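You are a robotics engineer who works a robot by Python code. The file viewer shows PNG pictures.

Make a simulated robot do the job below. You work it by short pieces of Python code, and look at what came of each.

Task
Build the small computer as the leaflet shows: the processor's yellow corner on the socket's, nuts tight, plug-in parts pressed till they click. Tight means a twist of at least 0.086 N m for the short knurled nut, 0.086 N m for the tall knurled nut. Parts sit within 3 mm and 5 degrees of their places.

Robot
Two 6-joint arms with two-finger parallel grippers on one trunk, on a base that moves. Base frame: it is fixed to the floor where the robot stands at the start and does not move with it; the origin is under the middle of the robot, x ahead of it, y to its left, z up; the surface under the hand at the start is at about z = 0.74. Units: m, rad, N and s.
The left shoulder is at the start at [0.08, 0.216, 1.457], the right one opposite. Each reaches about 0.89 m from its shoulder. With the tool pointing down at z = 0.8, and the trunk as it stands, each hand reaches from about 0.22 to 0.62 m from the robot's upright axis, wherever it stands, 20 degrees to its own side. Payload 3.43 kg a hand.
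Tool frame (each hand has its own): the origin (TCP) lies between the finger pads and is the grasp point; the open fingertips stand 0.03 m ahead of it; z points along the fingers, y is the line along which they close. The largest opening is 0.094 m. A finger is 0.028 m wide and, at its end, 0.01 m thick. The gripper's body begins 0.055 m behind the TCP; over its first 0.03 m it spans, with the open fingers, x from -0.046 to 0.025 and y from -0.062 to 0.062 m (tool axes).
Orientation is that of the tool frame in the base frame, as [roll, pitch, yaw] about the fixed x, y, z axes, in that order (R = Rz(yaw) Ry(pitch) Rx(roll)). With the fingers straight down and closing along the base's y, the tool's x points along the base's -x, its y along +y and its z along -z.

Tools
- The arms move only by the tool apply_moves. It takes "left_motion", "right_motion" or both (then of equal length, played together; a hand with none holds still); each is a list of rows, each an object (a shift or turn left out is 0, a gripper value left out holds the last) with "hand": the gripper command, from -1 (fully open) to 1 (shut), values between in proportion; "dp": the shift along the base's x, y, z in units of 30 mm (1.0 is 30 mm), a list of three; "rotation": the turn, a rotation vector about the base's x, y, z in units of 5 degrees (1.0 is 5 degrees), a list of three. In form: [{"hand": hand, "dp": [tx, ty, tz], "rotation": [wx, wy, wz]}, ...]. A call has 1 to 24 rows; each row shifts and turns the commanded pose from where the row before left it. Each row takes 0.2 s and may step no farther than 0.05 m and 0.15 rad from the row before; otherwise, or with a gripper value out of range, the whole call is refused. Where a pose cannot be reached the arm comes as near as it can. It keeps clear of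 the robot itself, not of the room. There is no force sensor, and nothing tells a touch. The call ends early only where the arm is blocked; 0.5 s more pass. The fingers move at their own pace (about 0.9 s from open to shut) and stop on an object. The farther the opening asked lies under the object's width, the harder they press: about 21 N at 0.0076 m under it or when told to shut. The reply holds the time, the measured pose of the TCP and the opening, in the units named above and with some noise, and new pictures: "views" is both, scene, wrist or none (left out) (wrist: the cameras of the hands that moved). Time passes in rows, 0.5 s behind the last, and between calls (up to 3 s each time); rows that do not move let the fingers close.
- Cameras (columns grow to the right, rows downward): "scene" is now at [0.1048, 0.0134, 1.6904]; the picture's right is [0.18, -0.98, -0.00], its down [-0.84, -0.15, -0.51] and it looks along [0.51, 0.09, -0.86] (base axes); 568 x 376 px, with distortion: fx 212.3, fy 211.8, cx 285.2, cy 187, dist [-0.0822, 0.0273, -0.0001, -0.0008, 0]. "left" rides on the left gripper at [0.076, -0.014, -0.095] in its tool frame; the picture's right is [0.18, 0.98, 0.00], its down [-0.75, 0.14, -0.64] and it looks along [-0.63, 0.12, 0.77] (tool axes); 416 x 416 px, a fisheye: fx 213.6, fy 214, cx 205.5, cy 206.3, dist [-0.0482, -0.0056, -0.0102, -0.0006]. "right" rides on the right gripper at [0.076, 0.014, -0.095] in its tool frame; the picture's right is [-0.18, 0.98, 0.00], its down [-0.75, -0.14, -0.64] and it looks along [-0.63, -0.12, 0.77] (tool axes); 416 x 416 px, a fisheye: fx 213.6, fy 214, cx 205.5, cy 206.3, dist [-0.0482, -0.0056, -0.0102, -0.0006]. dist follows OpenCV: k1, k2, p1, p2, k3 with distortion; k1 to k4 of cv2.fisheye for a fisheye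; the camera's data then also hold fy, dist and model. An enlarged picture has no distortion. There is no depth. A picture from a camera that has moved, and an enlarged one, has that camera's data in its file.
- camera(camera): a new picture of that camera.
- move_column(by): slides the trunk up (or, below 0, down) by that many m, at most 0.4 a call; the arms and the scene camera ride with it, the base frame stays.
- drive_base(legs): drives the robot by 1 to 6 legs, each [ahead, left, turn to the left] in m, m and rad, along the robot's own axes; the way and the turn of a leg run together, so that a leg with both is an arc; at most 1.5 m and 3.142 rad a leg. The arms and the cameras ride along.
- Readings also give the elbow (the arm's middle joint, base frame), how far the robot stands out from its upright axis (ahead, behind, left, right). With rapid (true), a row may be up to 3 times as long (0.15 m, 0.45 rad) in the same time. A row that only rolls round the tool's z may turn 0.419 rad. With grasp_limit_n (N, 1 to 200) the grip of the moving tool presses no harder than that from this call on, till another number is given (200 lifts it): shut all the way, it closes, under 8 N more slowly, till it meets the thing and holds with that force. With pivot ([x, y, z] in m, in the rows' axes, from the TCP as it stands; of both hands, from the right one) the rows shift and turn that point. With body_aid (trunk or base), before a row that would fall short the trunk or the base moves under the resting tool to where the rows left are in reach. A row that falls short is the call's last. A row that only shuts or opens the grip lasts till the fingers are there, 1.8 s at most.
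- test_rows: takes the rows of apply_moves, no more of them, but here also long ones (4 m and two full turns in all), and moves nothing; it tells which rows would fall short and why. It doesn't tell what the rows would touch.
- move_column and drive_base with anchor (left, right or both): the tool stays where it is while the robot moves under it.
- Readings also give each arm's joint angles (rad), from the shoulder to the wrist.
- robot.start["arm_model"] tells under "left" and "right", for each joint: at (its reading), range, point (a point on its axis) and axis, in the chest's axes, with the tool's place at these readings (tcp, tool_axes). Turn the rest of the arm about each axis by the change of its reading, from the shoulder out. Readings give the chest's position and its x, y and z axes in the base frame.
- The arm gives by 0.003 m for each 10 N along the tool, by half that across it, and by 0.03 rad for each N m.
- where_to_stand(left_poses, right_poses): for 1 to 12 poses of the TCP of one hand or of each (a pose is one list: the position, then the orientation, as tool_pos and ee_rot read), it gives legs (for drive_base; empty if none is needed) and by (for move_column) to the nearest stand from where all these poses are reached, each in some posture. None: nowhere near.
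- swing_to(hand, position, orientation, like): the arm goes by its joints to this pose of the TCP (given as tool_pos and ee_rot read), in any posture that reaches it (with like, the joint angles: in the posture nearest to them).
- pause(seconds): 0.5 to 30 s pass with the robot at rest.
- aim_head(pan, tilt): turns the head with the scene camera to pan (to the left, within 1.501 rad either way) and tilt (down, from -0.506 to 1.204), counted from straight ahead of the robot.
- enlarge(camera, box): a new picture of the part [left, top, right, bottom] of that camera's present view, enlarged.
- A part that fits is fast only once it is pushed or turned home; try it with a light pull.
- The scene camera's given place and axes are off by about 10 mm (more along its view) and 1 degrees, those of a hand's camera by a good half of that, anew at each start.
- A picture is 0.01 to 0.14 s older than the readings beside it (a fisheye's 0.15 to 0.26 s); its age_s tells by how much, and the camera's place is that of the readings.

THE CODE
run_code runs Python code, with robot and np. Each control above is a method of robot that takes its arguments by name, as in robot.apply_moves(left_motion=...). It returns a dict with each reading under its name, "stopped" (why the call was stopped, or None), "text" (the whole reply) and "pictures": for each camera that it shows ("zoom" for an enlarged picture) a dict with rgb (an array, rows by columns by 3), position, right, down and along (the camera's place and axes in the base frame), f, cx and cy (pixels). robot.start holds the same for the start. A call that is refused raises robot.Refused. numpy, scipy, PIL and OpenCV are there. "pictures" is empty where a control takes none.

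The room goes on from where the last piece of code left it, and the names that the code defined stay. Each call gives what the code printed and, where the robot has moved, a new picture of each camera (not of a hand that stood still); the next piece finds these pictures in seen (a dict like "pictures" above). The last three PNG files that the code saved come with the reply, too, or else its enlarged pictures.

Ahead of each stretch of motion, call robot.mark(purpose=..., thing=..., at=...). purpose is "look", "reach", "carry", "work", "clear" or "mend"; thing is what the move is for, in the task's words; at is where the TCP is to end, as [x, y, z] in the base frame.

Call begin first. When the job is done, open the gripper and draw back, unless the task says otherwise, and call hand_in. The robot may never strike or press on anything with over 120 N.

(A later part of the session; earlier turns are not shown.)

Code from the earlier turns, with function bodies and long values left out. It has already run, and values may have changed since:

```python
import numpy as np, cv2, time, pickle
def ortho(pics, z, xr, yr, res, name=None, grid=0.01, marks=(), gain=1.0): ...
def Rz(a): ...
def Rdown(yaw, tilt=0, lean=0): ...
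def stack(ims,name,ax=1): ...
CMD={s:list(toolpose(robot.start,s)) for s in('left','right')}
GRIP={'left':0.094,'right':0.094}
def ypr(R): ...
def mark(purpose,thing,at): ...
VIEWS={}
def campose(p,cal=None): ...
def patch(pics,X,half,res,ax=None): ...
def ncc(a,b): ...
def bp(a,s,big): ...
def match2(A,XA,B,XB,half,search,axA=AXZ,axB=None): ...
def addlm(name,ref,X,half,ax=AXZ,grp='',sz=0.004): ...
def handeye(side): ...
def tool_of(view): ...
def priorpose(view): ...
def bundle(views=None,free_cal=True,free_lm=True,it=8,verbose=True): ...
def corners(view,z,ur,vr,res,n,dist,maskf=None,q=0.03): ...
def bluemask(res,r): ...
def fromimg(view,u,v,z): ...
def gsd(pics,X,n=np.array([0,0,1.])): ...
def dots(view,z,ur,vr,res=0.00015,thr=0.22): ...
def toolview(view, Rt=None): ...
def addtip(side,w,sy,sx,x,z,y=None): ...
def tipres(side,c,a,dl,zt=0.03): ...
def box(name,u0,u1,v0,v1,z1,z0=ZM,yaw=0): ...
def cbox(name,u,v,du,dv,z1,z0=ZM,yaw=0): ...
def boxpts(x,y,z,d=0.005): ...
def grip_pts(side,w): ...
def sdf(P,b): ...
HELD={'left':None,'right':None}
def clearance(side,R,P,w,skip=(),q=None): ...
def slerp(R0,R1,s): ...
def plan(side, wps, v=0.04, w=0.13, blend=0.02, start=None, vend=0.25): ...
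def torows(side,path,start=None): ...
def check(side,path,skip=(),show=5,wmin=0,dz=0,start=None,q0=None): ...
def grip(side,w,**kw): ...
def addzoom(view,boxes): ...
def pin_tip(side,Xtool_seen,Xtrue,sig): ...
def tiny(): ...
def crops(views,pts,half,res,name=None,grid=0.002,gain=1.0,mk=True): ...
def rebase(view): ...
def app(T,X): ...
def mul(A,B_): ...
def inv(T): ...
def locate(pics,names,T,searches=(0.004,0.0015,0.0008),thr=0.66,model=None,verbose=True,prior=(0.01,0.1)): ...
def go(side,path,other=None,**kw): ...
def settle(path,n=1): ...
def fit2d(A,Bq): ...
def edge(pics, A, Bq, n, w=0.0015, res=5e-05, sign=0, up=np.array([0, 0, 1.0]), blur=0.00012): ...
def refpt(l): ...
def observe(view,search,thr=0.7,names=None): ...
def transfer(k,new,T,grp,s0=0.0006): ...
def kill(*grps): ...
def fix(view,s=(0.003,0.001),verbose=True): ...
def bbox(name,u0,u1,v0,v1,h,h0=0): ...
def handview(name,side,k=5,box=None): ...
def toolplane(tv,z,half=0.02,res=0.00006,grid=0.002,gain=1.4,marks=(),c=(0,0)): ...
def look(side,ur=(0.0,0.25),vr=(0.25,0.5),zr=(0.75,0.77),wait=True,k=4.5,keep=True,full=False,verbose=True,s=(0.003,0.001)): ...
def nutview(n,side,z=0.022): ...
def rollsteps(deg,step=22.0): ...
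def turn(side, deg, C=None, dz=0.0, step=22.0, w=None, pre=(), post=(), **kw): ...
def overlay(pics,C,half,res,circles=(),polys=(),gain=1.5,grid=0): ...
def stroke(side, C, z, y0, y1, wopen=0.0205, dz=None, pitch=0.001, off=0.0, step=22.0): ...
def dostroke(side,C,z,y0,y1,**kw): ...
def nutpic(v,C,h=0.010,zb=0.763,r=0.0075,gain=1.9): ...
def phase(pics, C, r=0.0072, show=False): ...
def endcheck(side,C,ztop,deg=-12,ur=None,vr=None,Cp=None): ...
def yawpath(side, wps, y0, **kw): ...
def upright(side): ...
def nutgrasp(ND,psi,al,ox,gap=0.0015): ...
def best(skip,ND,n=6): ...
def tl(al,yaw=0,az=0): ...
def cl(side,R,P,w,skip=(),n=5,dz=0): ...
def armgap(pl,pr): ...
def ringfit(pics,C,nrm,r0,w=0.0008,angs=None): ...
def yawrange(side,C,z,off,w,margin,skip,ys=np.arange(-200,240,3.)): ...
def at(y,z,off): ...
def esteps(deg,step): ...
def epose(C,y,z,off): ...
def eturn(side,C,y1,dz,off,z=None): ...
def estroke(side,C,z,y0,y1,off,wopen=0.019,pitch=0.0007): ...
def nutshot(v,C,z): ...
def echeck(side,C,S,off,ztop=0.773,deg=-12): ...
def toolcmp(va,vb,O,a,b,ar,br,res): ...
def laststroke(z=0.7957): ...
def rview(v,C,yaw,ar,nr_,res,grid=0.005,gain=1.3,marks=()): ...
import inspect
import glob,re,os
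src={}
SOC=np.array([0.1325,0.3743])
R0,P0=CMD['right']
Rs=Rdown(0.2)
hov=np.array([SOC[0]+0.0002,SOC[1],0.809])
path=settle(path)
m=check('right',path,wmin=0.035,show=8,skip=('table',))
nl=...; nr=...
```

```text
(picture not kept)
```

```python
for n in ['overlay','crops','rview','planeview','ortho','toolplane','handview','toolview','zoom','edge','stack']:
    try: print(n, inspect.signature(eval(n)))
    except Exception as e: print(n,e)
print(src.get('planeview'))
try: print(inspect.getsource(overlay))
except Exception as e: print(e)
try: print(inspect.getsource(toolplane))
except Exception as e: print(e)
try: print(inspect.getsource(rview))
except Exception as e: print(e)
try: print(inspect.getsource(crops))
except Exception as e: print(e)
print(src.get('ortho')); print(src.get('survey')); print(src.get('zoom'))
tiny()
```

```text
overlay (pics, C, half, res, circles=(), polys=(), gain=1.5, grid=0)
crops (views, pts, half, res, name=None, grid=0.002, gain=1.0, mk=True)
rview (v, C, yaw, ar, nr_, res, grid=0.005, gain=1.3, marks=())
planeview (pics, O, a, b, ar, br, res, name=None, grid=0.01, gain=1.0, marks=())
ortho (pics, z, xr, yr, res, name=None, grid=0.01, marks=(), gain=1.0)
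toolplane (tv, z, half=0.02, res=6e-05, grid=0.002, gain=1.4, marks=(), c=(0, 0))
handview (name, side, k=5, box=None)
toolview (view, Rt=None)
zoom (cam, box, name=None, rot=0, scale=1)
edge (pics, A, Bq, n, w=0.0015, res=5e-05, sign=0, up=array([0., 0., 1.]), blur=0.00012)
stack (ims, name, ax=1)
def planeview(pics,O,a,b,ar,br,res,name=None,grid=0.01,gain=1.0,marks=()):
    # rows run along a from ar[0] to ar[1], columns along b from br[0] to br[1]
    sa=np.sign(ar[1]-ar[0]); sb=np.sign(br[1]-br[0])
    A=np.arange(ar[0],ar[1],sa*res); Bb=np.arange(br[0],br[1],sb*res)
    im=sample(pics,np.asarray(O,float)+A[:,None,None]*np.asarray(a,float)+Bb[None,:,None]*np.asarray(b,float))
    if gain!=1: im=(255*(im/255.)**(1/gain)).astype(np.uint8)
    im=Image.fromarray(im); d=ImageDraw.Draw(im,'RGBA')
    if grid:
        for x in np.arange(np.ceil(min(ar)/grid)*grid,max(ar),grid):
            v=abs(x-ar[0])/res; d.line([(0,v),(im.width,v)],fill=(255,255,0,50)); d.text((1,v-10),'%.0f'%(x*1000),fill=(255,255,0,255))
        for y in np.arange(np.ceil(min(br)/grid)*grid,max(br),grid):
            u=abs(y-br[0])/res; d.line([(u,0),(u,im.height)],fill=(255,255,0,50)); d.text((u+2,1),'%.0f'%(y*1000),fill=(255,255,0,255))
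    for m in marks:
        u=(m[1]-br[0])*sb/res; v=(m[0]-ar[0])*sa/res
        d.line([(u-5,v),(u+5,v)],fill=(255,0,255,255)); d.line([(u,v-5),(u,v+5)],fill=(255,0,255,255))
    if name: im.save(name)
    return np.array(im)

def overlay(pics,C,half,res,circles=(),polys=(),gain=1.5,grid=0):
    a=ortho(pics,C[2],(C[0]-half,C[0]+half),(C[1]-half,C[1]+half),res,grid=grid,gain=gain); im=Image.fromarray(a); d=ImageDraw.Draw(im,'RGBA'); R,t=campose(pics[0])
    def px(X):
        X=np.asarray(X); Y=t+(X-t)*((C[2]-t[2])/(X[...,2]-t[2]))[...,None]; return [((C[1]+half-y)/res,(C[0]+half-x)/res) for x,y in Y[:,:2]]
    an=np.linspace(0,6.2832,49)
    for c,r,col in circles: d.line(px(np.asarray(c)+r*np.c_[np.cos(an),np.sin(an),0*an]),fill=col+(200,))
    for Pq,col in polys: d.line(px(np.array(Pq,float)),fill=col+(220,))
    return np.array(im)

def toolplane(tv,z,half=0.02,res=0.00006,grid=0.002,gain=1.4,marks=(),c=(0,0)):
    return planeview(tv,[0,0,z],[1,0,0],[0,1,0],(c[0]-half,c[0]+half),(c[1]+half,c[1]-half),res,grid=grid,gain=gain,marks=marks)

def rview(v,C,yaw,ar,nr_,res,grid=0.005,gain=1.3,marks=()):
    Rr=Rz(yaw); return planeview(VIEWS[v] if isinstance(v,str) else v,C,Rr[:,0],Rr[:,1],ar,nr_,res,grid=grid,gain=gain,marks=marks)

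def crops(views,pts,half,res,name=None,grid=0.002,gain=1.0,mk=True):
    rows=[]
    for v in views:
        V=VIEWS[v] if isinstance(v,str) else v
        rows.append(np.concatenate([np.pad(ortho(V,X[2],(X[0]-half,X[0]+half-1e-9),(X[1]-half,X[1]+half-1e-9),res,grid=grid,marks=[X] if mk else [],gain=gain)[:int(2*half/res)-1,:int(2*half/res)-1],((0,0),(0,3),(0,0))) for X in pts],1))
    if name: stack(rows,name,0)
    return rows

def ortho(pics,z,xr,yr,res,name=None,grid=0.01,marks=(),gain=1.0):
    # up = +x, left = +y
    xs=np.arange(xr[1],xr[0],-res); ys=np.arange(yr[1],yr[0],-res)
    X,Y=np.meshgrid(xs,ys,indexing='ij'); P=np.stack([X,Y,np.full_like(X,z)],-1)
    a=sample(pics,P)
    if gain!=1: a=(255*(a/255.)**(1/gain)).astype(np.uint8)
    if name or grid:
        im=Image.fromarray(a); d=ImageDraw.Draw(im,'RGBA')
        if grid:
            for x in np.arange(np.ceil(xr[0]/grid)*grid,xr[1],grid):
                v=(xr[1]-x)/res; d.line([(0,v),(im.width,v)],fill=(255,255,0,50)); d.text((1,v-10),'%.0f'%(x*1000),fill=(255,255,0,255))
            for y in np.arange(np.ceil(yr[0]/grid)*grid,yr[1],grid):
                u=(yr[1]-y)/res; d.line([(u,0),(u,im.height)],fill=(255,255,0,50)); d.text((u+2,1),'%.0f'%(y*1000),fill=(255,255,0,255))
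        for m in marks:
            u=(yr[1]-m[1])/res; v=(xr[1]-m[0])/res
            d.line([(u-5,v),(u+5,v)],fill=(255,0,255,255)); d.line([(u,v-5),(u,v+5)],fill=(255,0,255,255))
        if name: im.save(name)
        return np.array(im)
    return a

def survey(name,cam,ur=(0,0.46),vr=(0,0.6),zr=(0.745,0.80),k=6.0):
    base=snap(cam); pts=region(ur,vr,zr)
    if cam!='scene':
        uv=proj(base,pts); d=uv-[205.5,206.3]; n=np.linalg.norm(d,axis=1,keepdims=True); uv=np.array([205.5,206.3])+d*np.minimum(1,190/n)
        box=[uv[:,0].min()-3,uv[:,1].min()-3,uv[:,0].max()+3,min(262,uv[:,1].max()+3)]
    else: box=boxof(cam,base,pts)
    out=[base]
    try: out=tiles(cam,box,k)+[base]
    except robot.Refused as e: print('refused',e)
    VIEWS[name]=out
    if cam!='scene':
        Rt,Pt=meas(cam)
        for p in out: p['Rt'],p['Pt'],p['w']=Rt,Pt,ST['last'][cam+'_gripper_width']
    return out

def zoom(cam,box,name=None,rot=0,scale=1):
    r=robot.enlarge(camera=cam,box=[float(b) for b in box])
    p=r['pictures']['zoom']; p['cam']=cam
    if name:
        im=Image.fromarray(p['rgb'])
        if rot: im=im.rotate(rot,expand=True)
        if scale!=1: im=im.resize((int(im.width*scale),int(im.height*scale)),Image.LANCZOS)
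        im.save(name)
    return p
at 412 s; pictures: t.png
```

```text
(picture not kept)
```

```python
def sq(C,h,R=np.eye(3),hy=None):
    hy=hy or h
    return [np.asarray(C)+R@np.array([a*h,b*hy,0]) for a,b in [(1,1),(1,-1),(-1,-1),(-1,1),(1,1)]]
Rt,Pt=tool_of(nr)
lid=sq(Pt+Rt@[0.0002,0.0001,0.0288],0.018,Rt); sub=sq(Pt+Rt@[0.0002,0.0001,0.0323],0.01975,Rt); subb=sq(Pt+Rt@[0.0002,0.0001,0.0338],0.01975,Rt)
sk=sq([*SOC,0.767],0.02035,Rz(0.2))
a=overlay(VIEWS[nr],[SOC[0]-0.004,SOC[1],0.772],0.032,0.00008,polys=[(lid,(255,0,0)),(sub,(0,255,0)),(sk,(0,255,255))])
b=overlay(VIEWS[nl],[SOC[0]-0.004,SOC[1],0.772],0.032,0.00008,polys=[(lid,(255,0,0)),(sub,(0,255,0)),(sk,(0,255,255))])
stack([a,b],'a.png')
```

```text
at 412 s; pictures: a.png
```

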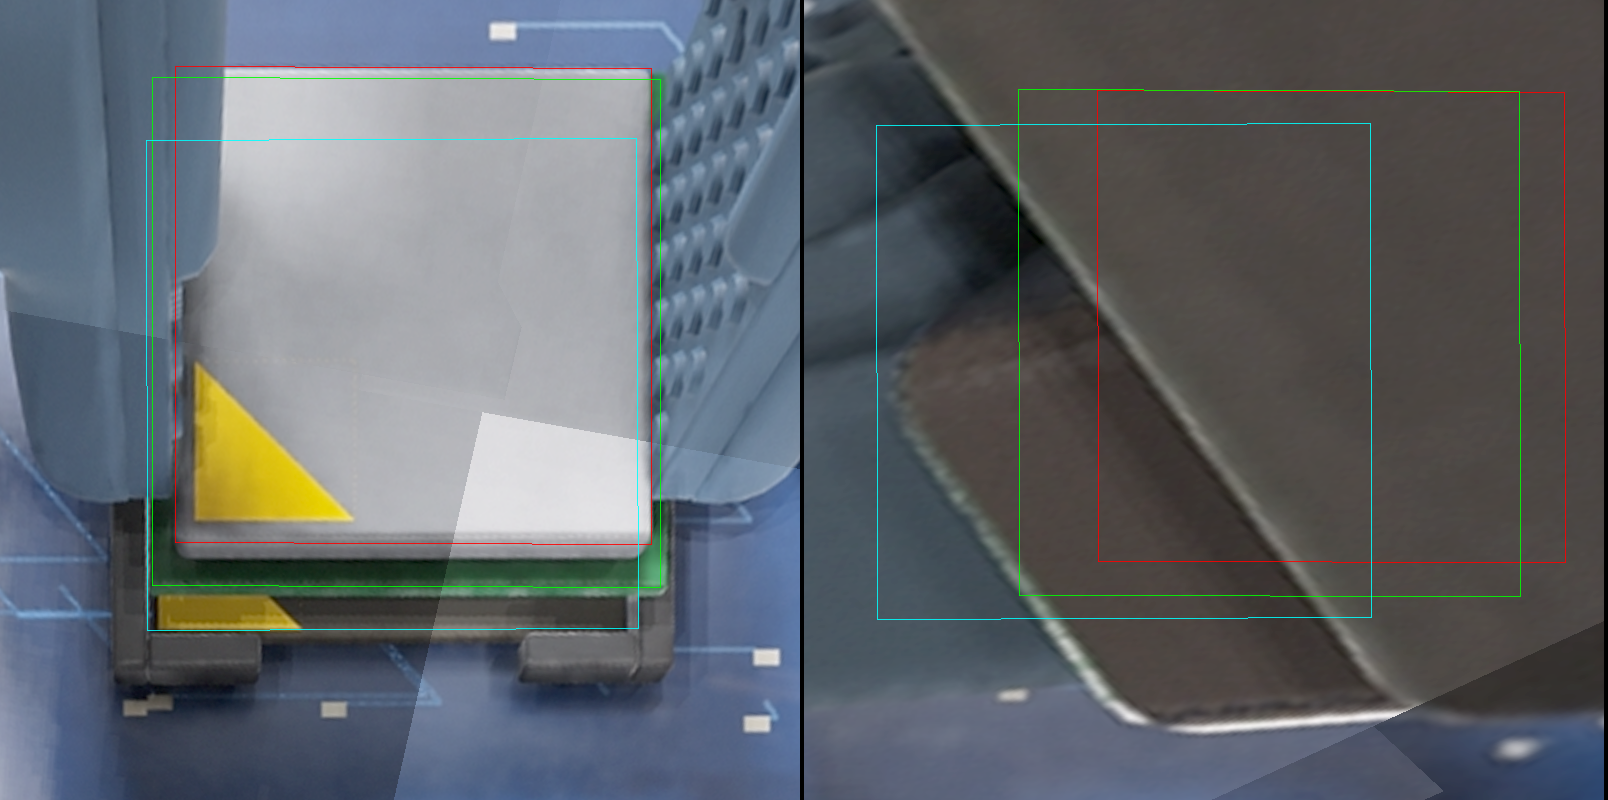

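```python
rebase(nr)
tgt=np.array([SOC[0]+0.0002,SOC[1]-0.0001,0.8025])
mark('carry','processor',[tgt[0],tgt[1],0.7988])
go('right',settle(plan('right',[dict(P=tgt,R=Rs,v=0.006)])))
nr=look('right')
Rt,Pt=tool_of(nr)
lid=sq(Pt+Rt@[0.0002,0.0001,0.0288],0.018,Rt); sub=sq(Pt+Rt@[0.0002,0.0001,0.0323],0.01975,Rt)
a=overlay(VIEWS[nr],[SOC[0]-0.004,SOC[1],0.768],0.030,0.00007,polys=[(lid,(255,0,0)),(sub,(0,255,0)),(sk,(0,255,255))])
stack([a],'a.png')
```

```text
rebase right P [131.9 374.  808.1] ypr [-0.02 -0.1   0.3 ] shift mm [-0.8 -0.3 -0.9] deg [ 0.3   0.1  -0.22]
right P=[133.4 373.4 802.1] ypr=[ 0.49 -0.   -0.21] w=35.0 | meas-cmd mm [ 0.7 -0.8 -0.4] deg [-0.21 -0.    0.29] | q=[-0.7   0.34  0.    1.39 -0.   -1.73  0.7 ]
R87 n 23 inl 22 med mm 0.04 vs reading [-0.   1.3  0.3  0.8 -0.  -0.1] sd [0.12 0.1  0.08]
R87 P [133.3 374.7 802.7] ypr [ 0.48 -0.01 -0.2 ] vis-cmd [0.64 0.47 0.19] [-0.2   0.01  0.28]
at 413 s; pictures: scene, right, a.png
```

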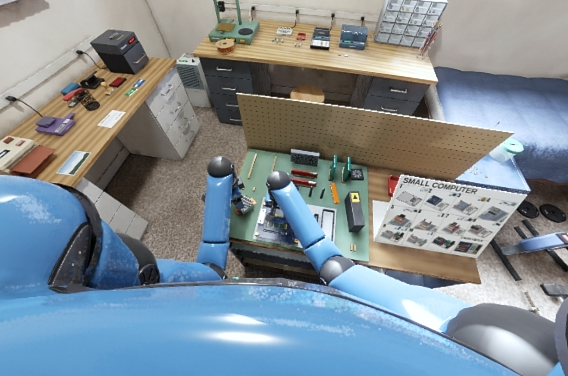

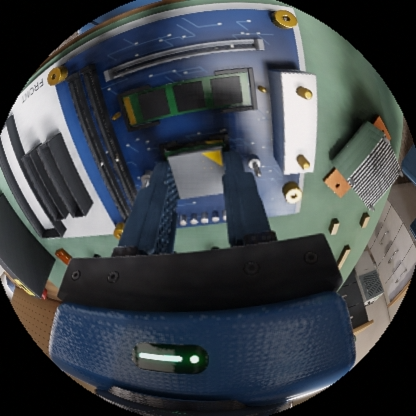

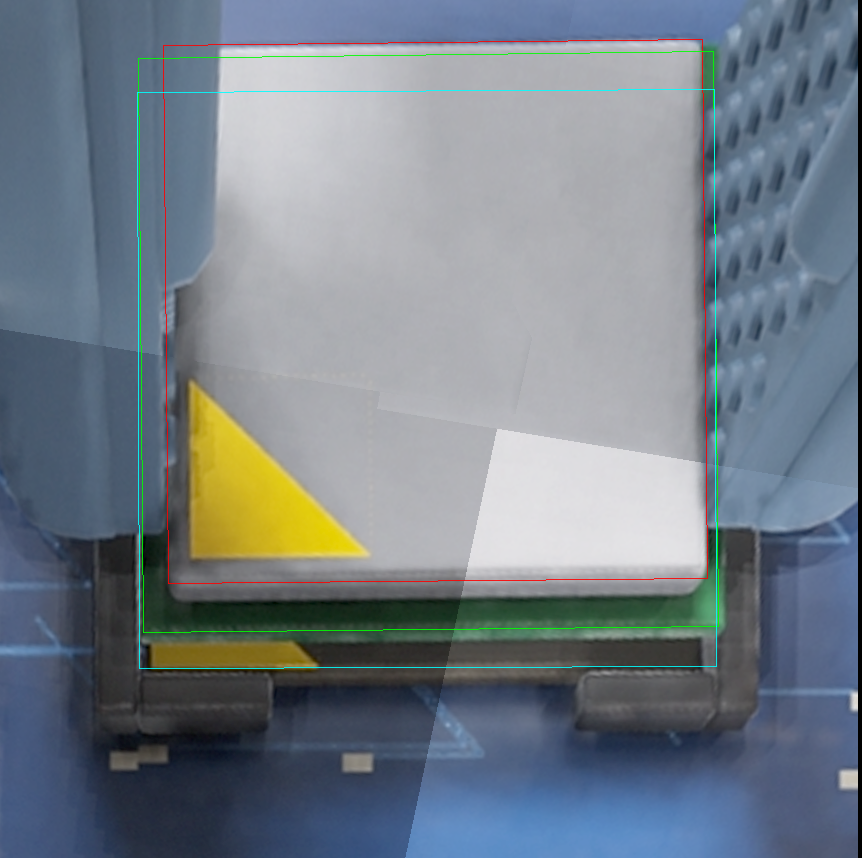

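```python
print((Pt+Rt@[0.0002,0.0001,0.0338])*1000)
rebase(nr)
t2=np.array([SOC[0]+0.0003,SOC[1],0.8012])
go('right',settle(plan('right',[dict(P=t2,R=Rdown(0.25),v=0.003,b=0.0005),dict(P=t2-[0,0,0.0026],v=0.003)])))
nr=look('right')
Rt,Pt=tool_of(nr); print((Pt+Rt@[0.0002,0.0001,0.0338])*1000)
lid=sq(Pt+Rt@[0.0002,0.0001,0.0288],0.018,Rt); sub=sq(Pt+Rt@[0.0002,0.0001,0.0323],0.01975,Rt)
a=overlay(VIEWS[nr],[SOC[0]-0.004,SOC[1],0.768],0.030,0.00007,polys=[(lid,(255,0,0)),(sub,(0,255,0)),(sk,(0,255,255))])
stack([a],'a.png')
```

```text
[133.135  374.6481 768.8873]
rebase right P [133.3 374.7 802.7] ypr [ 0.48 -0.01 -0.2 ] shift mm [0.6 0.5 0.2] deg [-0.2   0.01  0.28]
right P=[132.  373.9 799. ] ypr=[ 0.49 -0.   -0.21] w=35.0 | meas-cmd mm [-0.8 -0.4  0.4] deg [-0.21 -0.    0.24] | q=[-0.7   0.33  0.    1.38 -0.   -1.72  0.7 ]
R88 n 23 inl 22 med mm 0.03 vs reading [ 1.   0.9 -0.3  0.2  0.1  0.4] sd [0.11 0.1  0.08]
R88 P [132.8 374.6 799. ] ypr [ 0.49  0.01 -0.2 ] vis-cmd [0.05 0.33 0.45] [-0.2  -0.01  0.24]
[132.6524 374.6135 765.2464]
at 415 s; pictures: scene, right, a.png
```

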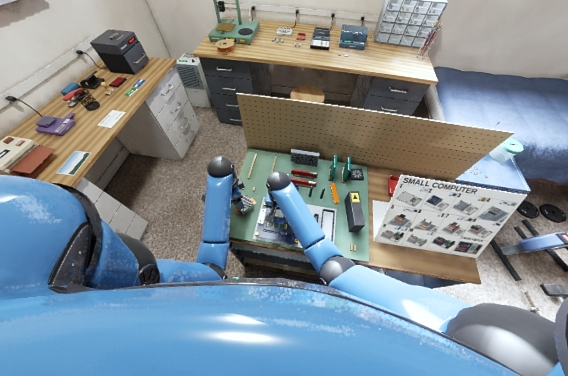

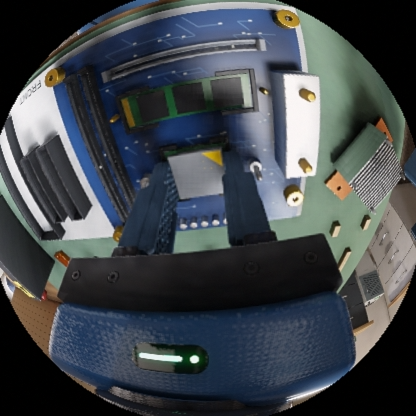

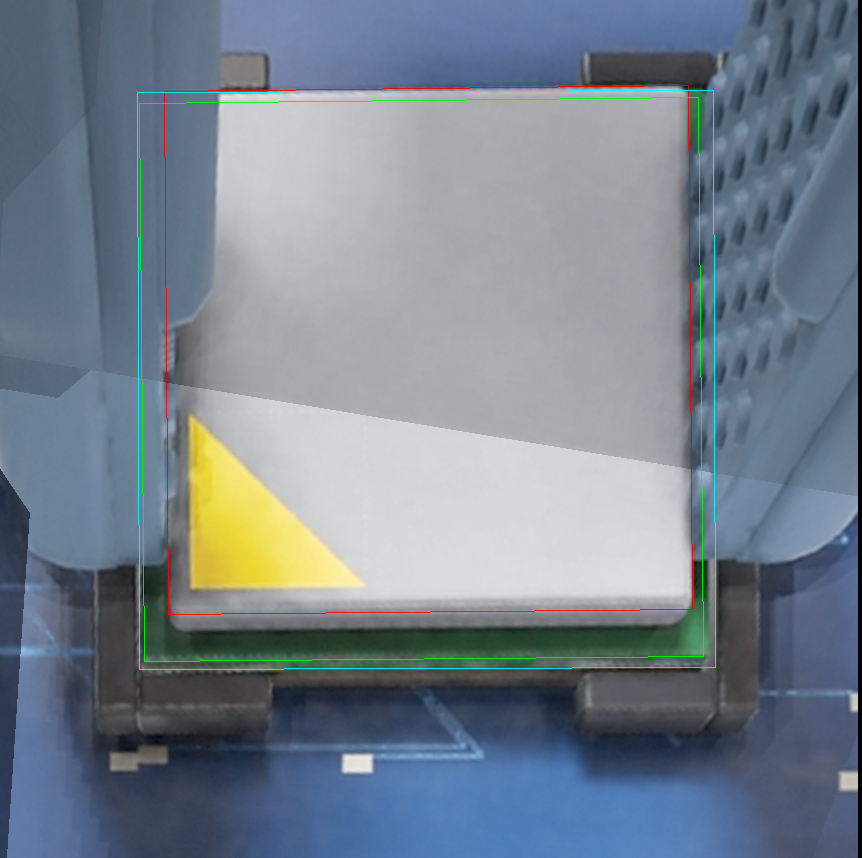

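```python
for k,V in VIEWS.items():
    try:
        R,t=campose(V[0]); print(k,np.round(t*1000).astype(int),np.round(ypr(tool_of(k)[0]),0) if V[0]['cam']!='scene' else '',end=' | ')
    except Exception as e: pass
tiny()
```

```text
L0 [-145  317 1085] [8. 0. 0.] | R0 [  79   17 1137] [8. 0. 0.] | S0 [-403  173 1704]  | S1 [-214  297 1704]  | L1 [  61  406 1084] [ 0.  0. -0.] | R1 [ 243   80 1137] [ 0.  0. -0.] | S2 [-214  297 1574]  | L2 [ 61 406 954] [0. 0. 0.] | R2 [ 244   79 1007] [ 0.  0. -0.] | L3 [248 553 923] [-0.  8. -0.] | S3 [-214  297 1574]  | L6 [ 16 428 905] [ 0.  8. -0.] | S6 [-214  297 1574]  | L7 [ 16 427 886] [ 0.  8. -0.] | L8 [ 17 426 885] [ 0.  8. -0.] | S8 [-214  297 1574]  | L9 [194 430 895] [59. -0.  0.] | S9 [-214  297 1574]  | L10 [154 367 904] [75.  0. -0.] | L11 [155 367 902] [75.  0. -0.] | L21 [155 368 896] [75.  0. -0.] | L22 [154 368 895] [75.  0. -0.] | L23 [156 520 893] [-95.   0.  -0.] | L24 [234 470 893] [-170.    0.    0.] | L25 [231 422 893] [152.  -0.  -0.] | L26 [230 469 893] [-170.   -0.   -0.] | L27 [230 470 892] [-170.    0.    0.] | L28 [233 459 892] [-178.    0.    0.] | L29 [227 477 891] [-164.    0.    0.] | L30 [232 462 891] [-176.    0.    0.] | L31 [227 477 892] [-164.   -0.    0.] | L32 [232 462 892] [-176.   -0.    0.] | L33 [315 457 894] [-90.  -0.  -0.] | L34 [316 453 875] [-90.  -0.  -0.] | L35 [ 98 424 902] [154.   0.   0.] | L36 [ 99 458 892] [-179.    0.    0.] | L37 [ 95 472 893] [-167.    0.   -0.] | L38 [100 458 893] [-179.    0.   -0.] | L39 [ 95 472 893] [-167.    0.   -0.] | L40 [ 98 457 894] [-179.   -0.   -0.] | L41 [229 161 923] [ 1. 33.  0.] | R42 [ 36  83 959] [ 0. 30. -0.] | L43 [262 163 874] [ 0. 33. -0.] | R44 [308 196 857] [ 0. 30. -0.] | R45 [327 193 827] [ 0. 30. -0.] | R46 [ 82 359 855] [-25.  30.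   0.] | S47 [-214  297 1574]  | R48 [ 81 355 852] [-25.  30.   0.] | R49 [ 82 356 846] [-25.  30.   0.] | R50 [118 295 895] [10. -0. -0.] | R51 [214 350 894] [-101.   -0.    0.] | R52 [213 350 892] [-100.    0.   -0.] | R53 [199 354 893] [-88.   0.   0.] | R54 [212 350 894] [-100.   -0.    0.] | R55 [199 354 893] [-88.   0.   0.] | R56 [212 349 893] [-100.    0.   -0.] | R57 [175 360 891] [-68.  -0.   0.] | R58 [189 361 891] [-80.  -0.  -0.] | R59 [-61   0 892] [25.  0.  0.] | L60 [262 164 897] [-0. 33. -0.] | R61 [-55   2 874] [25.  0.  0.] | L62 [262 163 874] [ 0. 33. -0.] | R63 [ 18 207 903] [95. -0. -0.] | L64 [ 72 596 940] [-50.   3.   3.] | R65 [ 19 205 893] [96.  0. -0.] | R66 [-55 301 893] [4. 0. 0.] | R67 [-56 312 891] [-3.  0. -0.] | R68 [-55 272 892] [24.  0. -0.] | R69 [-57 290 892] [11.  0.  0.] | R70 [-54 272 891] [24. -0. -0.] | R71 [-55 289 891] [13. -1.  0.] | R72 [-54 273 891] [24. -0. -0.] | R73 [-56 290 891] [12. -0. -0.] | R74 [-17  78 889] [34.  0.  0.] | R75 [-16  77 874] [34.  0.  0.] | R76 [-16  76 874] [35.  0. -0.] | R77 [-17  78 874] [35.  0. -0.] | R78 [ 63 304 896] [90. -0.  0.] | R79 [ 63 302 894] [90. -0.  0.] | R80 [ 64 302 894] [90. -0.  0.] | R81 [ 63 302 890] [90. -0.  0.] | R82 [249 116 893] [-34.   0.  -0.] | S83 [-213  297 1574]  | R84 [250 115 876] [-34.  -0.   0.] | R85 [ 58 391 904] [-0. -0.  0.] | L86 [ 73 596 940] [-50.   3.   3.] | R87 [ 59 392 898] [ 0. -0. -0.] | R88 [ 58 392 894] [ 0.  0. -0.] |
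at 415 s; pictures: t.png
```

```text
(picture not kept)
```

```python
vs=['L7','R78','R85','R88','L22','R51']
pts=[np.array([0.080,0.4215,0.775]),np.array([0.080,0.3285,0.775])]
rows=crops(vs,pts,0.010,0.00007)
stack([np.concatenate([rows[0],rows[1]],1),np.concatenate([rows[2],rows[3]],1),np.concatenate([rows[4],rows[5]],1)],'a.png',0)
```

```text
at 415 s; pictures: a.png
```

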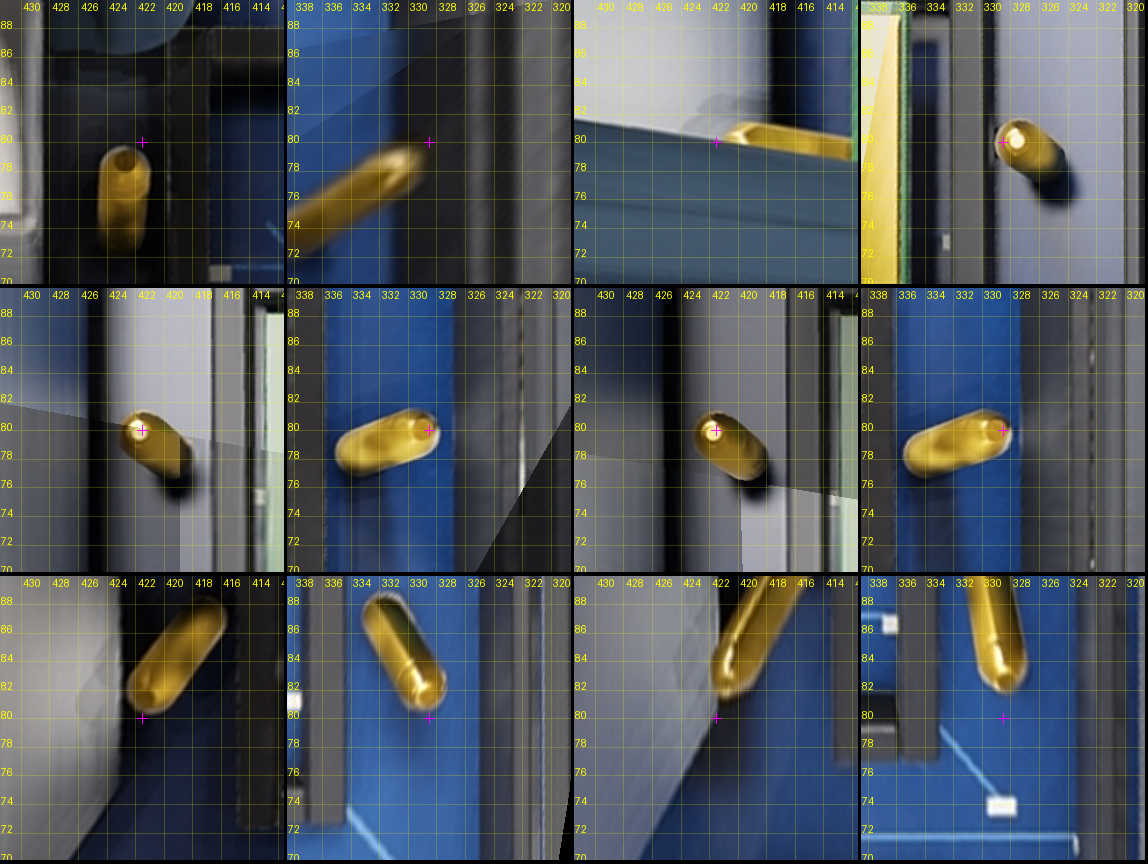

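```python
def tri2(obs,z):
    A=np.zeros((3,3)); b=np.zeros(3); L=[]
    for v,(u_,v_) in obs:
        t=campose(VIEWS[v][0])[1]; d=np.array([u_/1000,v_/1000,z])-t; d/=np.linalg.norm(d); M=np.eye(3)-np.outer(d,d); A+=M; b+=M@t; L.append((M,t))
    X=np.linalg.solve(A,b); print(np.round(X*1000,2),'res',[round(np.linalg.norm(M@(X-t))*1000,2) for M,t in L]); return X
PINL=tri2([('R85',(80.0,421.8)),('R88',(80.0,421.8)),('L22',(81.5,421.3)),('L7',(78.8,422.6))],0.775)
PINR=tri2([('R78',(80.2,327.6)),('R85',(80.1,328.7)),('L22',(81.7,328.7)),('R51',(82.5,328.3))],0.775)
vs=['L7','R78','R85','R88','L22','R51','R66','L39']
pts=[np.array([0.1325,0.4135,0.787]),np.array([0.1325,0.335,0.787])]
rows=crops(vs,pts,0.012,0.00007)
stack([np.concatenate([rows[i],rows[i+1]],1) for i in (0,2,4,6)],'a.png',0)
```

```text
[ 80.27 422.38 772.71] res [np.float64(0.13), np.float64(0.15), np.float64(0.16), np.float64(0.21)]
[ 80.47 327.95 773.14] res [np.float64(0.02), np.float64(0.15), np.float64(0.14), np.float64(0.02)]
at 415 s; pictures: a.png
```

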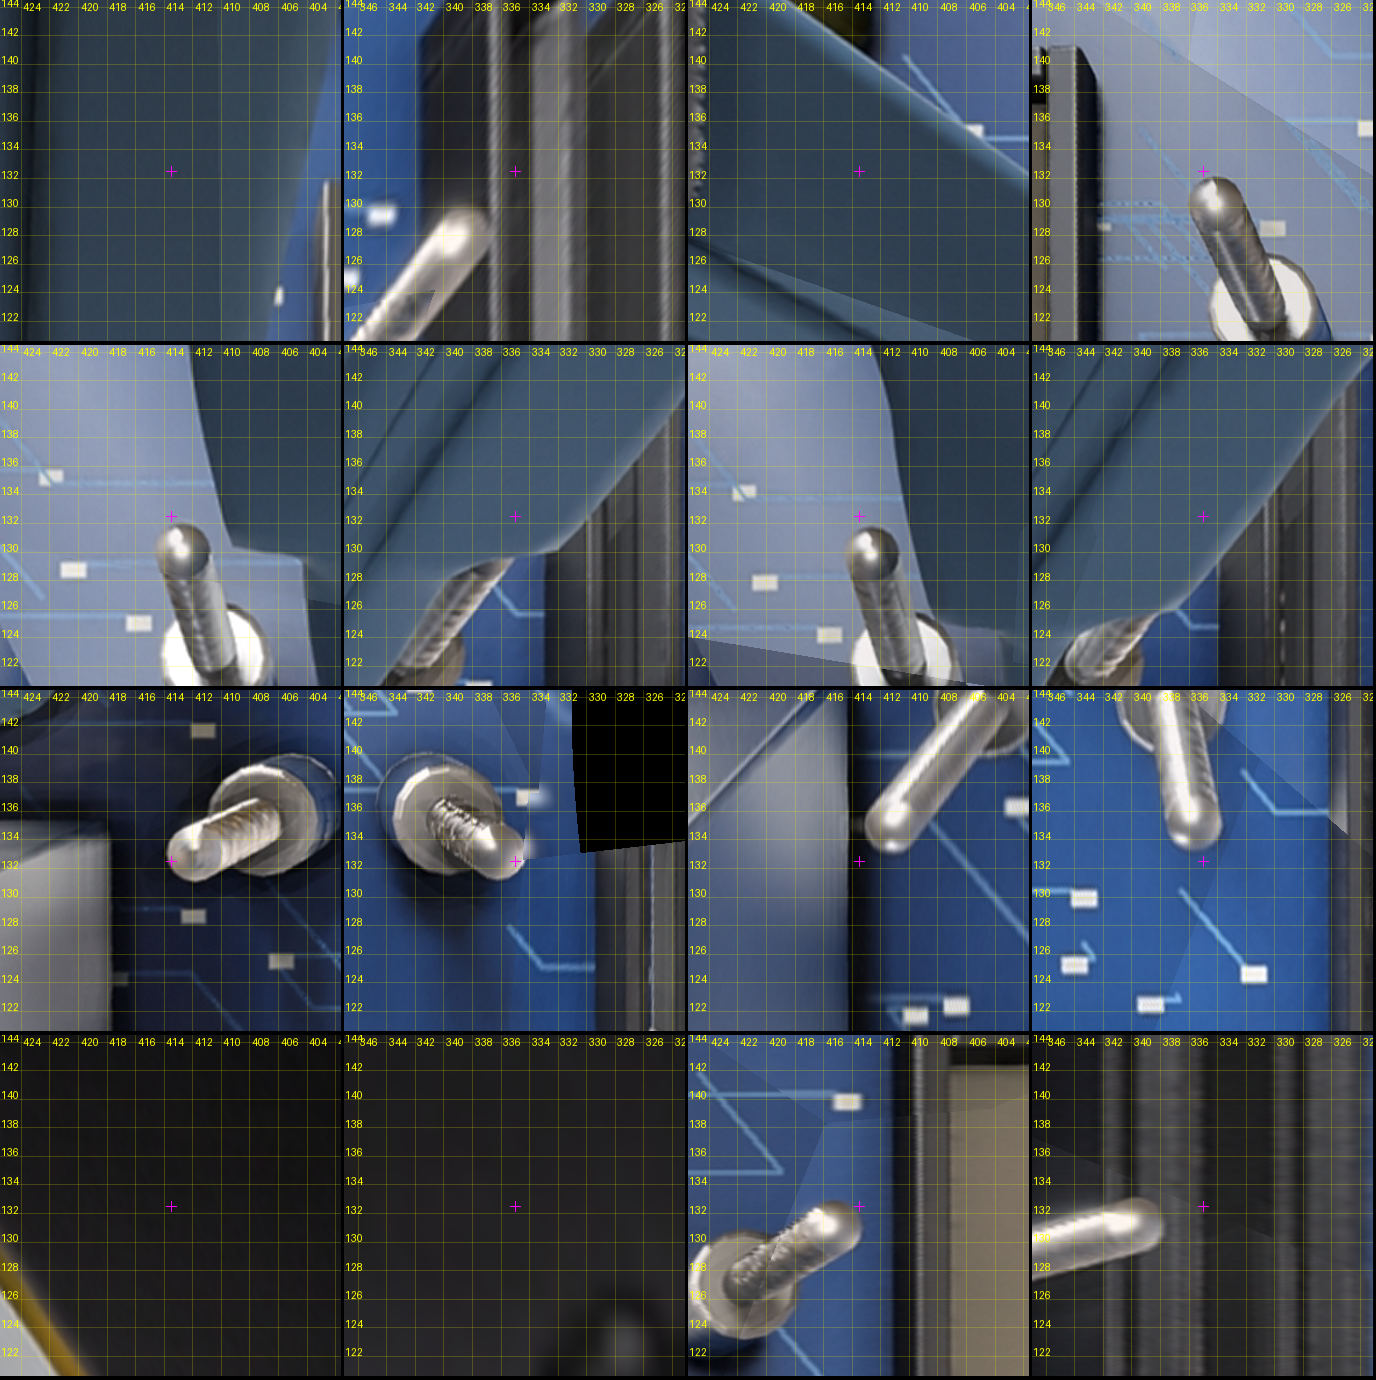

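```python
STL=tri2([('R85',(130.1,412.7)),('R88',(129.9,412.6)),('L22',(133.0,411.9)),('R51',(135.2,411.0)),('L39',(131.0,415.3))],0.787)
STR=tri2([('L7',(127.8,339.3)),('R78',(130.3,334.1)),('L22',(133.0,336.0)),('R51',(135.7,335.7)),('L39',(131.2,339.8))],0.787)
cbox('pinL',PINL[0],PINL[1],0.003,0.003,0.7735); cbox('pinR',PINR[0],PINR[1],0.003,0.003,0.7735)
cbox('hsL',STL[0],STL[1],0.004,0.004,STL[2]+0.002); cbox('hsR',STR[0],STR[1],0.004,0.004,STR[2]+0.002)
# cover in stored views
ims=[rview(v,[0.2783,0.154,0.7544],15.1,(0.06,-0.06),(0.02,-0.02),0.00012) for v in ('R1','R2','R82','R84','L41')]
stack(ims,'a.png')
```

```text
[132.34 413.31 783.27] res [np.float64(0.09), np.float64(0.05), np.float64(0.12), np.float64(0.16), np.float64(0.07)]
[132.56 335.15 783.02] res [np.float64(0.47), np.float64(0.19), np.float64(0.45), np.float64(0.19), np.float64(0.2)]
at 415 s; pictures: a.png
```

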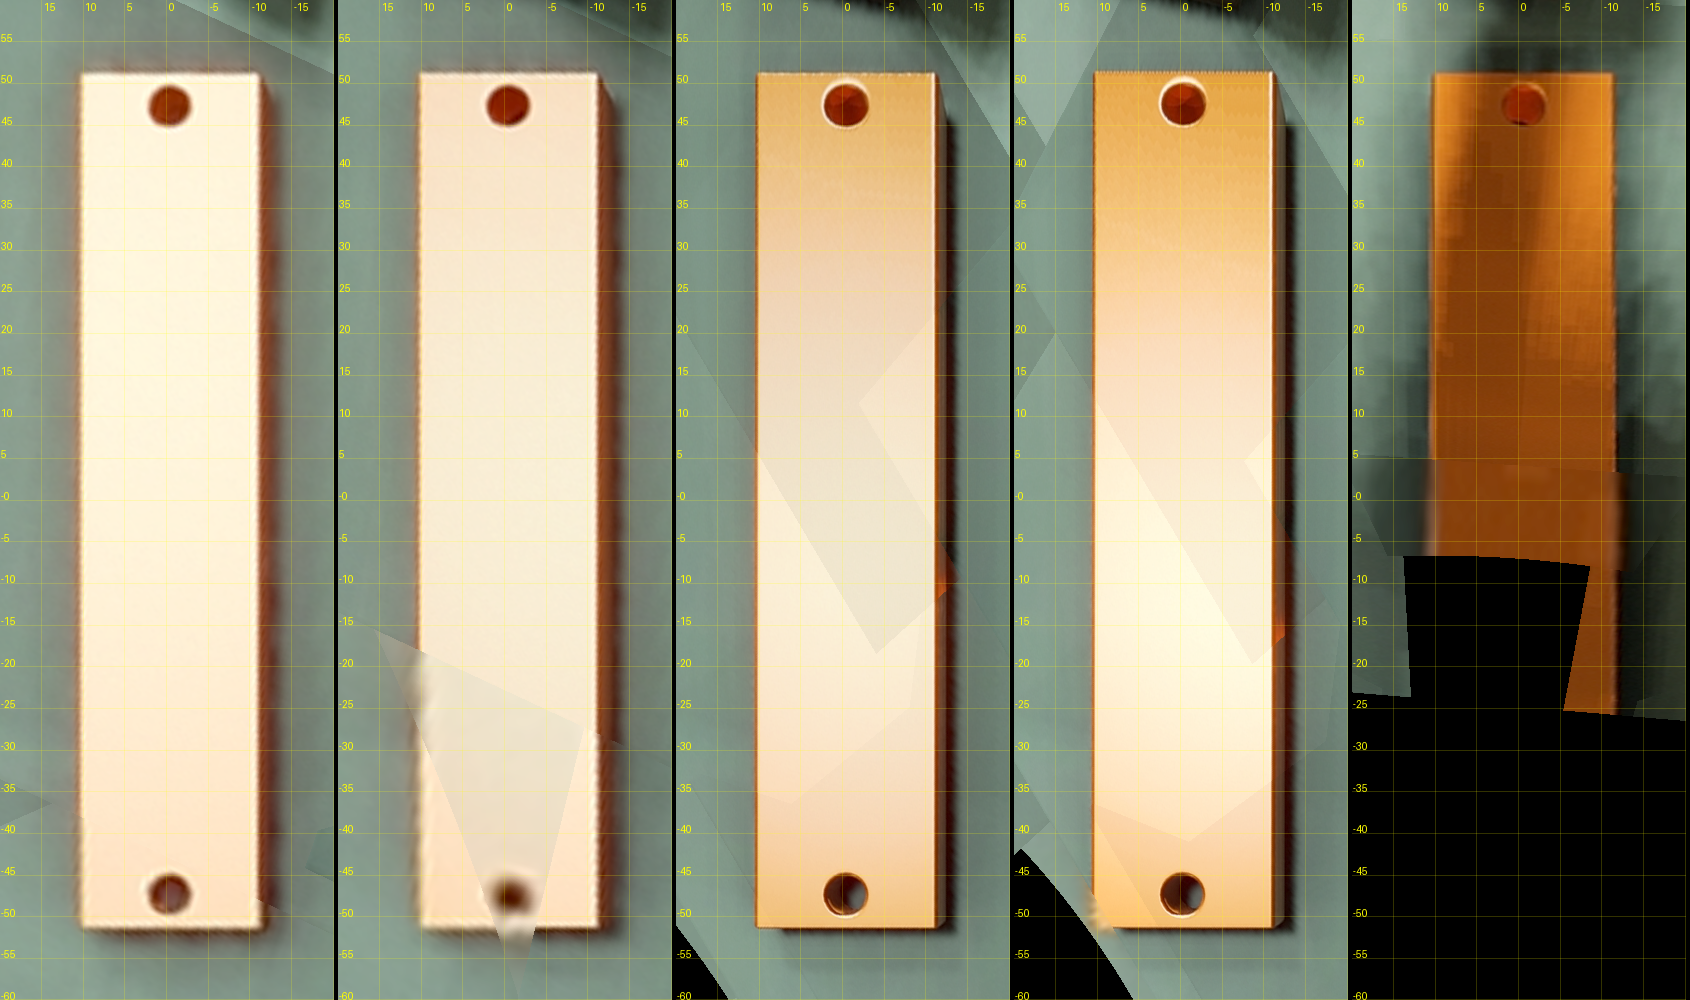

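```python
nl=look('left',ur=(0.05,0.26),vr=(0.42,0.62),zr=(0.745,0.79),wait=False,k=5.5)
nr2=look('right',ur=(0.05,0.26),vr=(0.38,0.62),zr=(0.745,0.79),wait=False,k=5.5)
ims=[ortho(VIEWS[v],0.752,(0.085,0.215),(0.47,0.60),0.00016,gain=1.4) for v in (nl,nr2)]
stack(ims,'a.png')
```

```text
L89 n 10 inl 10 med mm 0.13 vs reading [ 0.8  0.3 -0.1 -0.  -0.6  0.2] sd [0.25 0.23 0.21]
L89 P [135.1 550.1 848.9] ypr [-50.04   2.65   3.25] vis-cmd [ 0.11  0.08 -0.22] [ 0.06  0.11 -0.  ]
R90 n 24 inl 23 med mm 0.16 vs reading [ 1.2  0.9 -0.5 -0.2  0.   0.7] sd [0.12 0.11 0.09]
R90 P [133.  374.7 798.9] ypr [ 0.5   0.02 -0.22] vis-cmd [0.16 0.38 0.26] [-0.22 -0.02  0.25]
at 415 s; pictures: a.png
```

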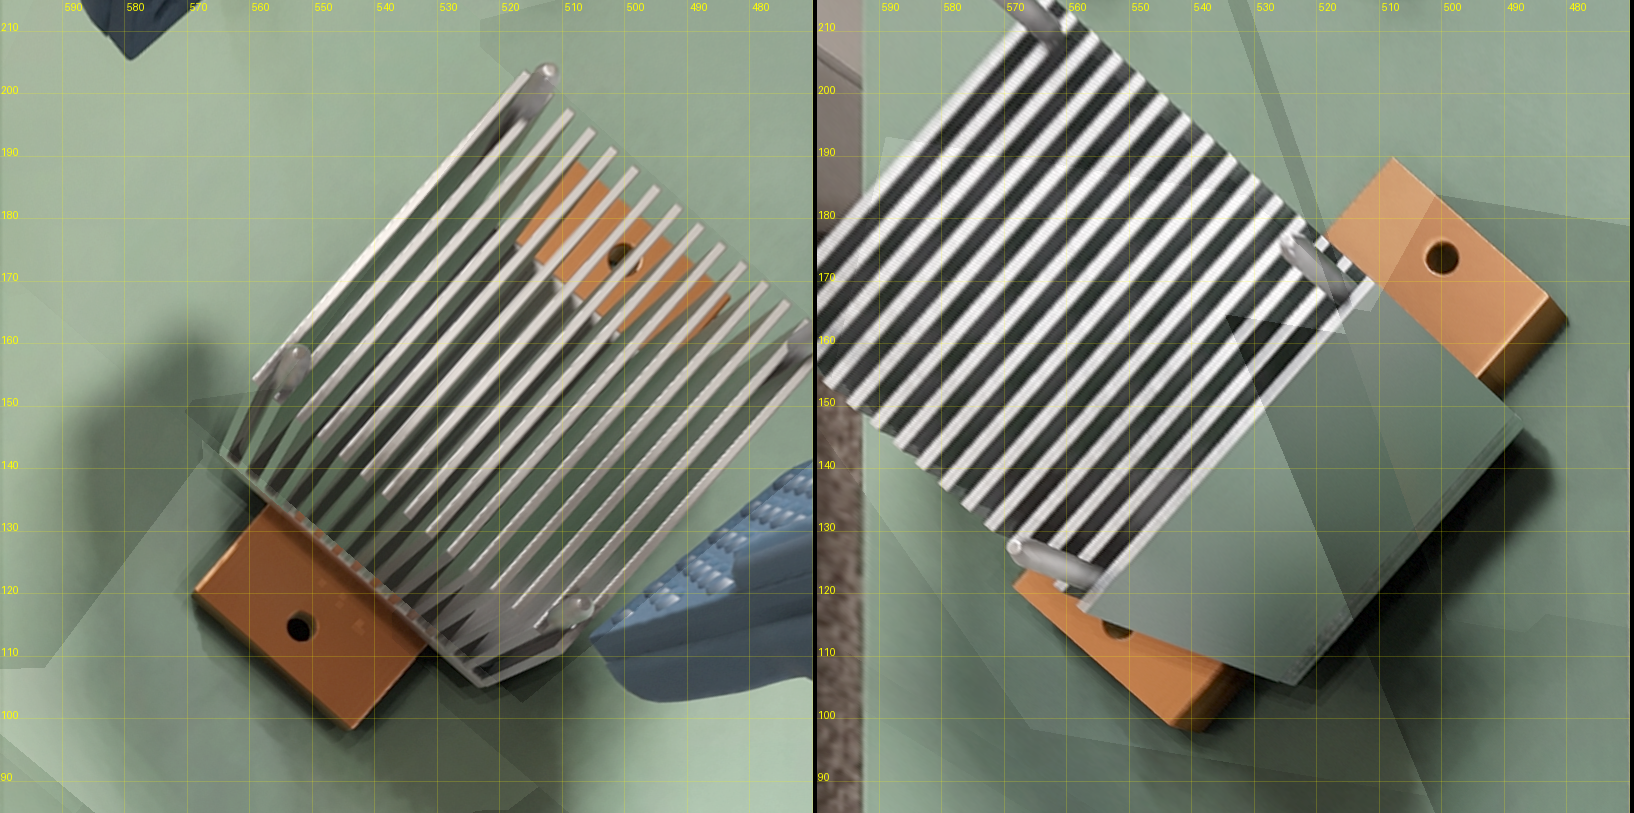

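```python
A_=tri2([(nl,(118.2,506.5)),(nr2,(127.5,568.1))],0.752)
c1=tri2([(nl,(120.3,569.2)),(nr2,(121.2,568.7))],0.752)
c2=tri2([(nl,(98.2,543.4)),(nr2,(98.8,543.2))],0.752)
HSC=np.array([0.14425,0.5258]); HSY=-41.2
ims=[rview(v,[*HSC,z],HSY,(0.055,-0.055),(0.035,-0.035),0.00014) for v,z in ((nl,0.7515),(nl,0.782),(nr2,0.782))]
stack(ims,'a.png')
```

```text
[109.74 523.56 787.91] res [np.float64(0.22), np.float64(0.22)]
[120.87 569.07 751.63] res [np.float64(0.46), np.float64(0.46)]
[ 98.52 543.32 751.87] res [np.float64(0.31), np.float64(0.31)]
at 415 s; pictures: a.png
```

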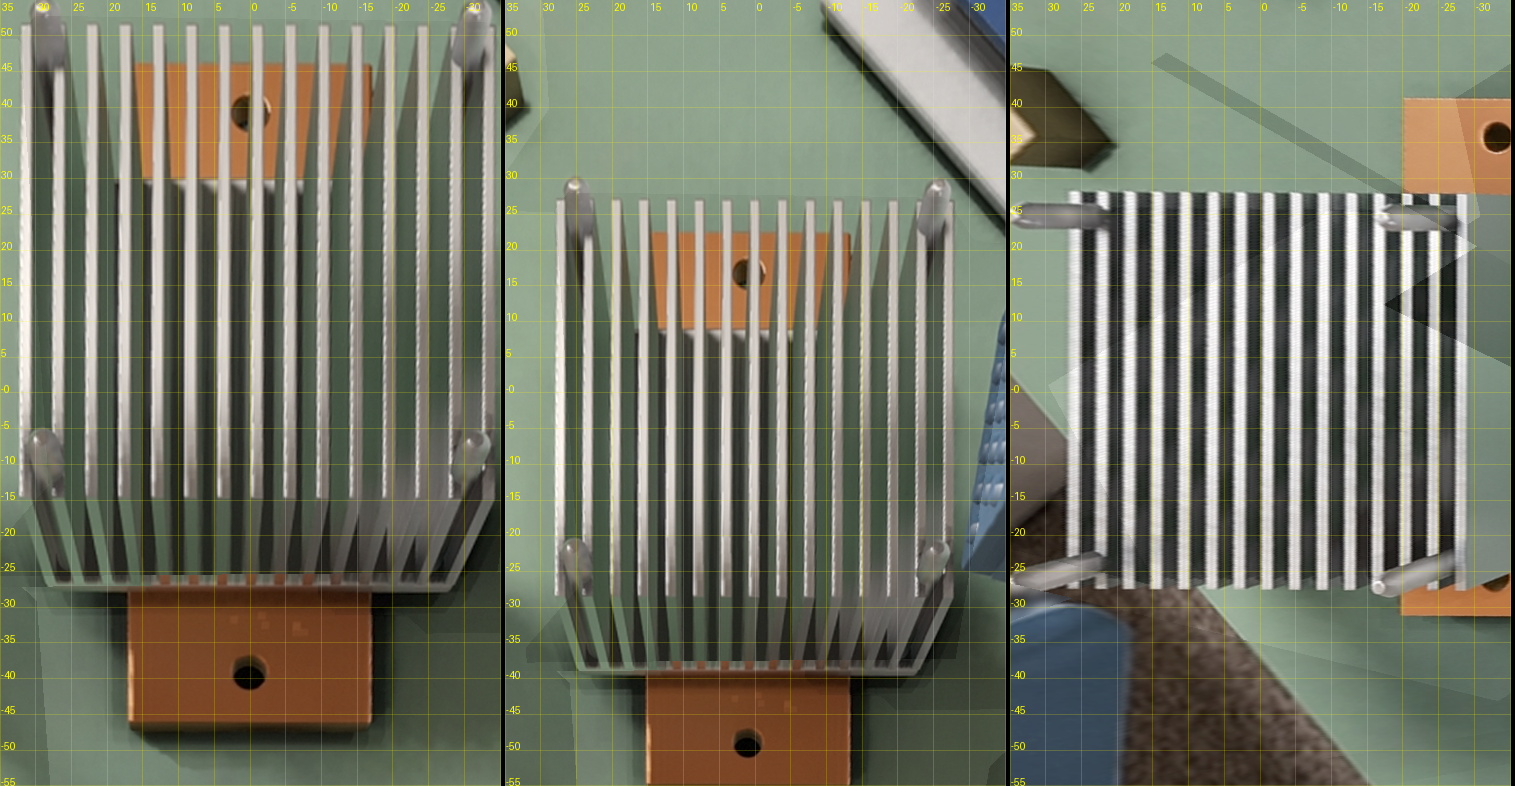

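```python
cbox('hs',HSC[0],HSC[1],0.0555,0.0555,0.788,yaw=HSY); cbox('hstab',HSC[0],HSC[1],0.0925,0.034,0.7518,yaw=HSY)
COV=np.array([0.2783,0.154])+Rz(15.1)[:2,:2]@[0,-0.0004]
cbox('cover',COV[0],COV[1],0.1025,0.0217,0.7544,yaw=15.1)
cbox('cpu',SOC[0],SOC[1],0.036,0.036,0.770)
rebase(nl); rebase(nr)
HELD['right']=None; GRIP['right']=0.035
P0=CMD['right'][1]; R0=CMD['right'][0]
cg=np.array([COV[0],COV[1],0.7808])
rel=[(P0,R0,0.043)]
st=GRIP['right']; GRIP['right']=0.043
pr=settle(plan('right',[dict(P=P0+[0,0,0.02],v=0.02,b=0.01),dict(P=[0.145,0.355,0.866],R=Rdown(2),b=0.03),dict(P=[0.27,0.17,0.872],R=Rdown(14),w=0.038,b=0.03),dict(P=[cg[0],cg[1],0.835],R=Rdown(15.1),b=0.02),dict(P=cg,v=0.02)]))
check('right',pr,show=8,skip=('cpu',))
GRIP['right']=st
hg=np.array([HSC[0],HSC[1],0.7918])
pl=settle(plan('left',[dict(P=[hg[0],hg[1],0.832],R=Rdown(HSY),w=0.076,v=0.015,b=0.012),dict(P=hg,v=0.012)]))
check('left',pl,show=6)
pl2=[(CMD['left'][1],CMD['left'][0],GRIP['left'])]*(len(pr)-len(pl))+pl
armgap(pl2,pr); print(len(pl),len(pr))
tiny()
```

```text
rebase left P [135.1 550.1 848.9] ypr [-50.04   2.65   3.25] shift mm [ 0.1  0.1 -0.2] deg [ 0.06  0.11 -0.  ]
rebase right P [133.  374.7 798.9] ypr [ 0.5   0.02 -0.22] shift mm [0.2 0.4 0.3] deg [-0.22 -0.02  0.25]
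rows 15 unreached [] q end [-0.16  0.47  0.    1.1  -0.   -1.58 -0.1 ] min q4 1.10 min q6 -1.91
 clear: ['f+/table 3.8@13', 'f-/table 3.8@13', 'f-/hsR 4.9@1', 'f+/hsL 5.2@0', 'f+/cover 8.1@13', 'f-/cover 8.1@13', 'f+/board 10.0@0', 'f-/board 10.2@0']
rows 9 unreached [] q end [ 0.07  0.06  0.    1.72  0.   -1.78 -0.79] min q4 1.72 min q6 -1.90
 clear: ['f-/hs 10.2@4', 'f+/hs 10.2@4', 'f+/table 14.8@7', 'f-/table 14.8@7', 'f-/tray 21.9@7', 'f+/hstab 23.3@7']
arm gap 59 mm at row 0
9 15
at 415 s; pictures: t.png
```

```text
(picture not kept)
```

```python
mark('clear','processor',P0+[0,0,0.05])
go('right',rel)
mark('reach','orange cover and heat sink',cg)
go('right',pr,other=pl2)
nr=look('right',ur=(0.2,0.42),vr=(0.02,0.30),zr=(0.745,0.76))
nl=look('left',ur=(0.05,0.26),vr=(0.36,0.62),zr=(0.745,0.79),wait=False,k=5)
a=rview(nr,[*COV,0.7544],15.1,(0.06,-0.06),(0.035,-0.035),0.00014)
b=rview(nl,[*HSC,0.7518],HSY,(0.06,-0.06),(0.05,-0.05),0.00014)
c=ortho(VIEWS[nl],0.770,(0.10,0.165),(0.34,0.41),0.00014,gain=1.4)
stack([a,b,c],'a.png')
```

```text
right P=[132.2 373.6 798.9] ypr=[ 0.43 -0.23  0.15] w=43.0 | meas-cmd mm [-0.7 -1.1  0. ] deg [ 0.37  0.25 -0.07] | q=[-0.7   0.33  0.    1.38  0.   -1.71  0.69]
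right P=[276.9 151.9 781.6] ypr=[14.82  0.23  0.09] w=38.1 | meas-cmd mm [-1.5 -1.7  0.8] deg [ 0.15 -0.2  -0.28] | q=[-0.16  0.46  0.    1.13  0.   -1.59 -0.09]
left P=[143.8 526.3 791.5] ypr=[-41.39  -0.06  -0.09] w=75.7 | meas-cmd mm [-0.4  0.5 -0.3] deg [-0.03  0.1  -0.19] | q=[ 0.07  0.05  0.    1.73  0.   -1.78 -0.79]
R91 n 6 inl 6 med mm 0.16 vs reading [0.6 0.6 0.2 0.3 0.4 0.2] sd [0.12 0.19 0.14]
R91 P [277.4 153.  781.6] ypr [14.82  0.25  0.09] vis-cmd [-0.96 -0.61  0.8 ] [ 0.15 -0.22 -0.28]
L92 n 13 inl 13 med mm 0.04 vs reading [ 1.   0.6  0.2 -0.1 -0.7  0. ] sd [0.22 0.23 0.23]
L92 P [144.4 526.6 791.9] ypr [-41.36   0.02   0.02] vis-cmd [0.2  0.81 0.09] [ 0.   -0.03 -0.16]
at 419 s; pictures: scene, right, left, a.png
```

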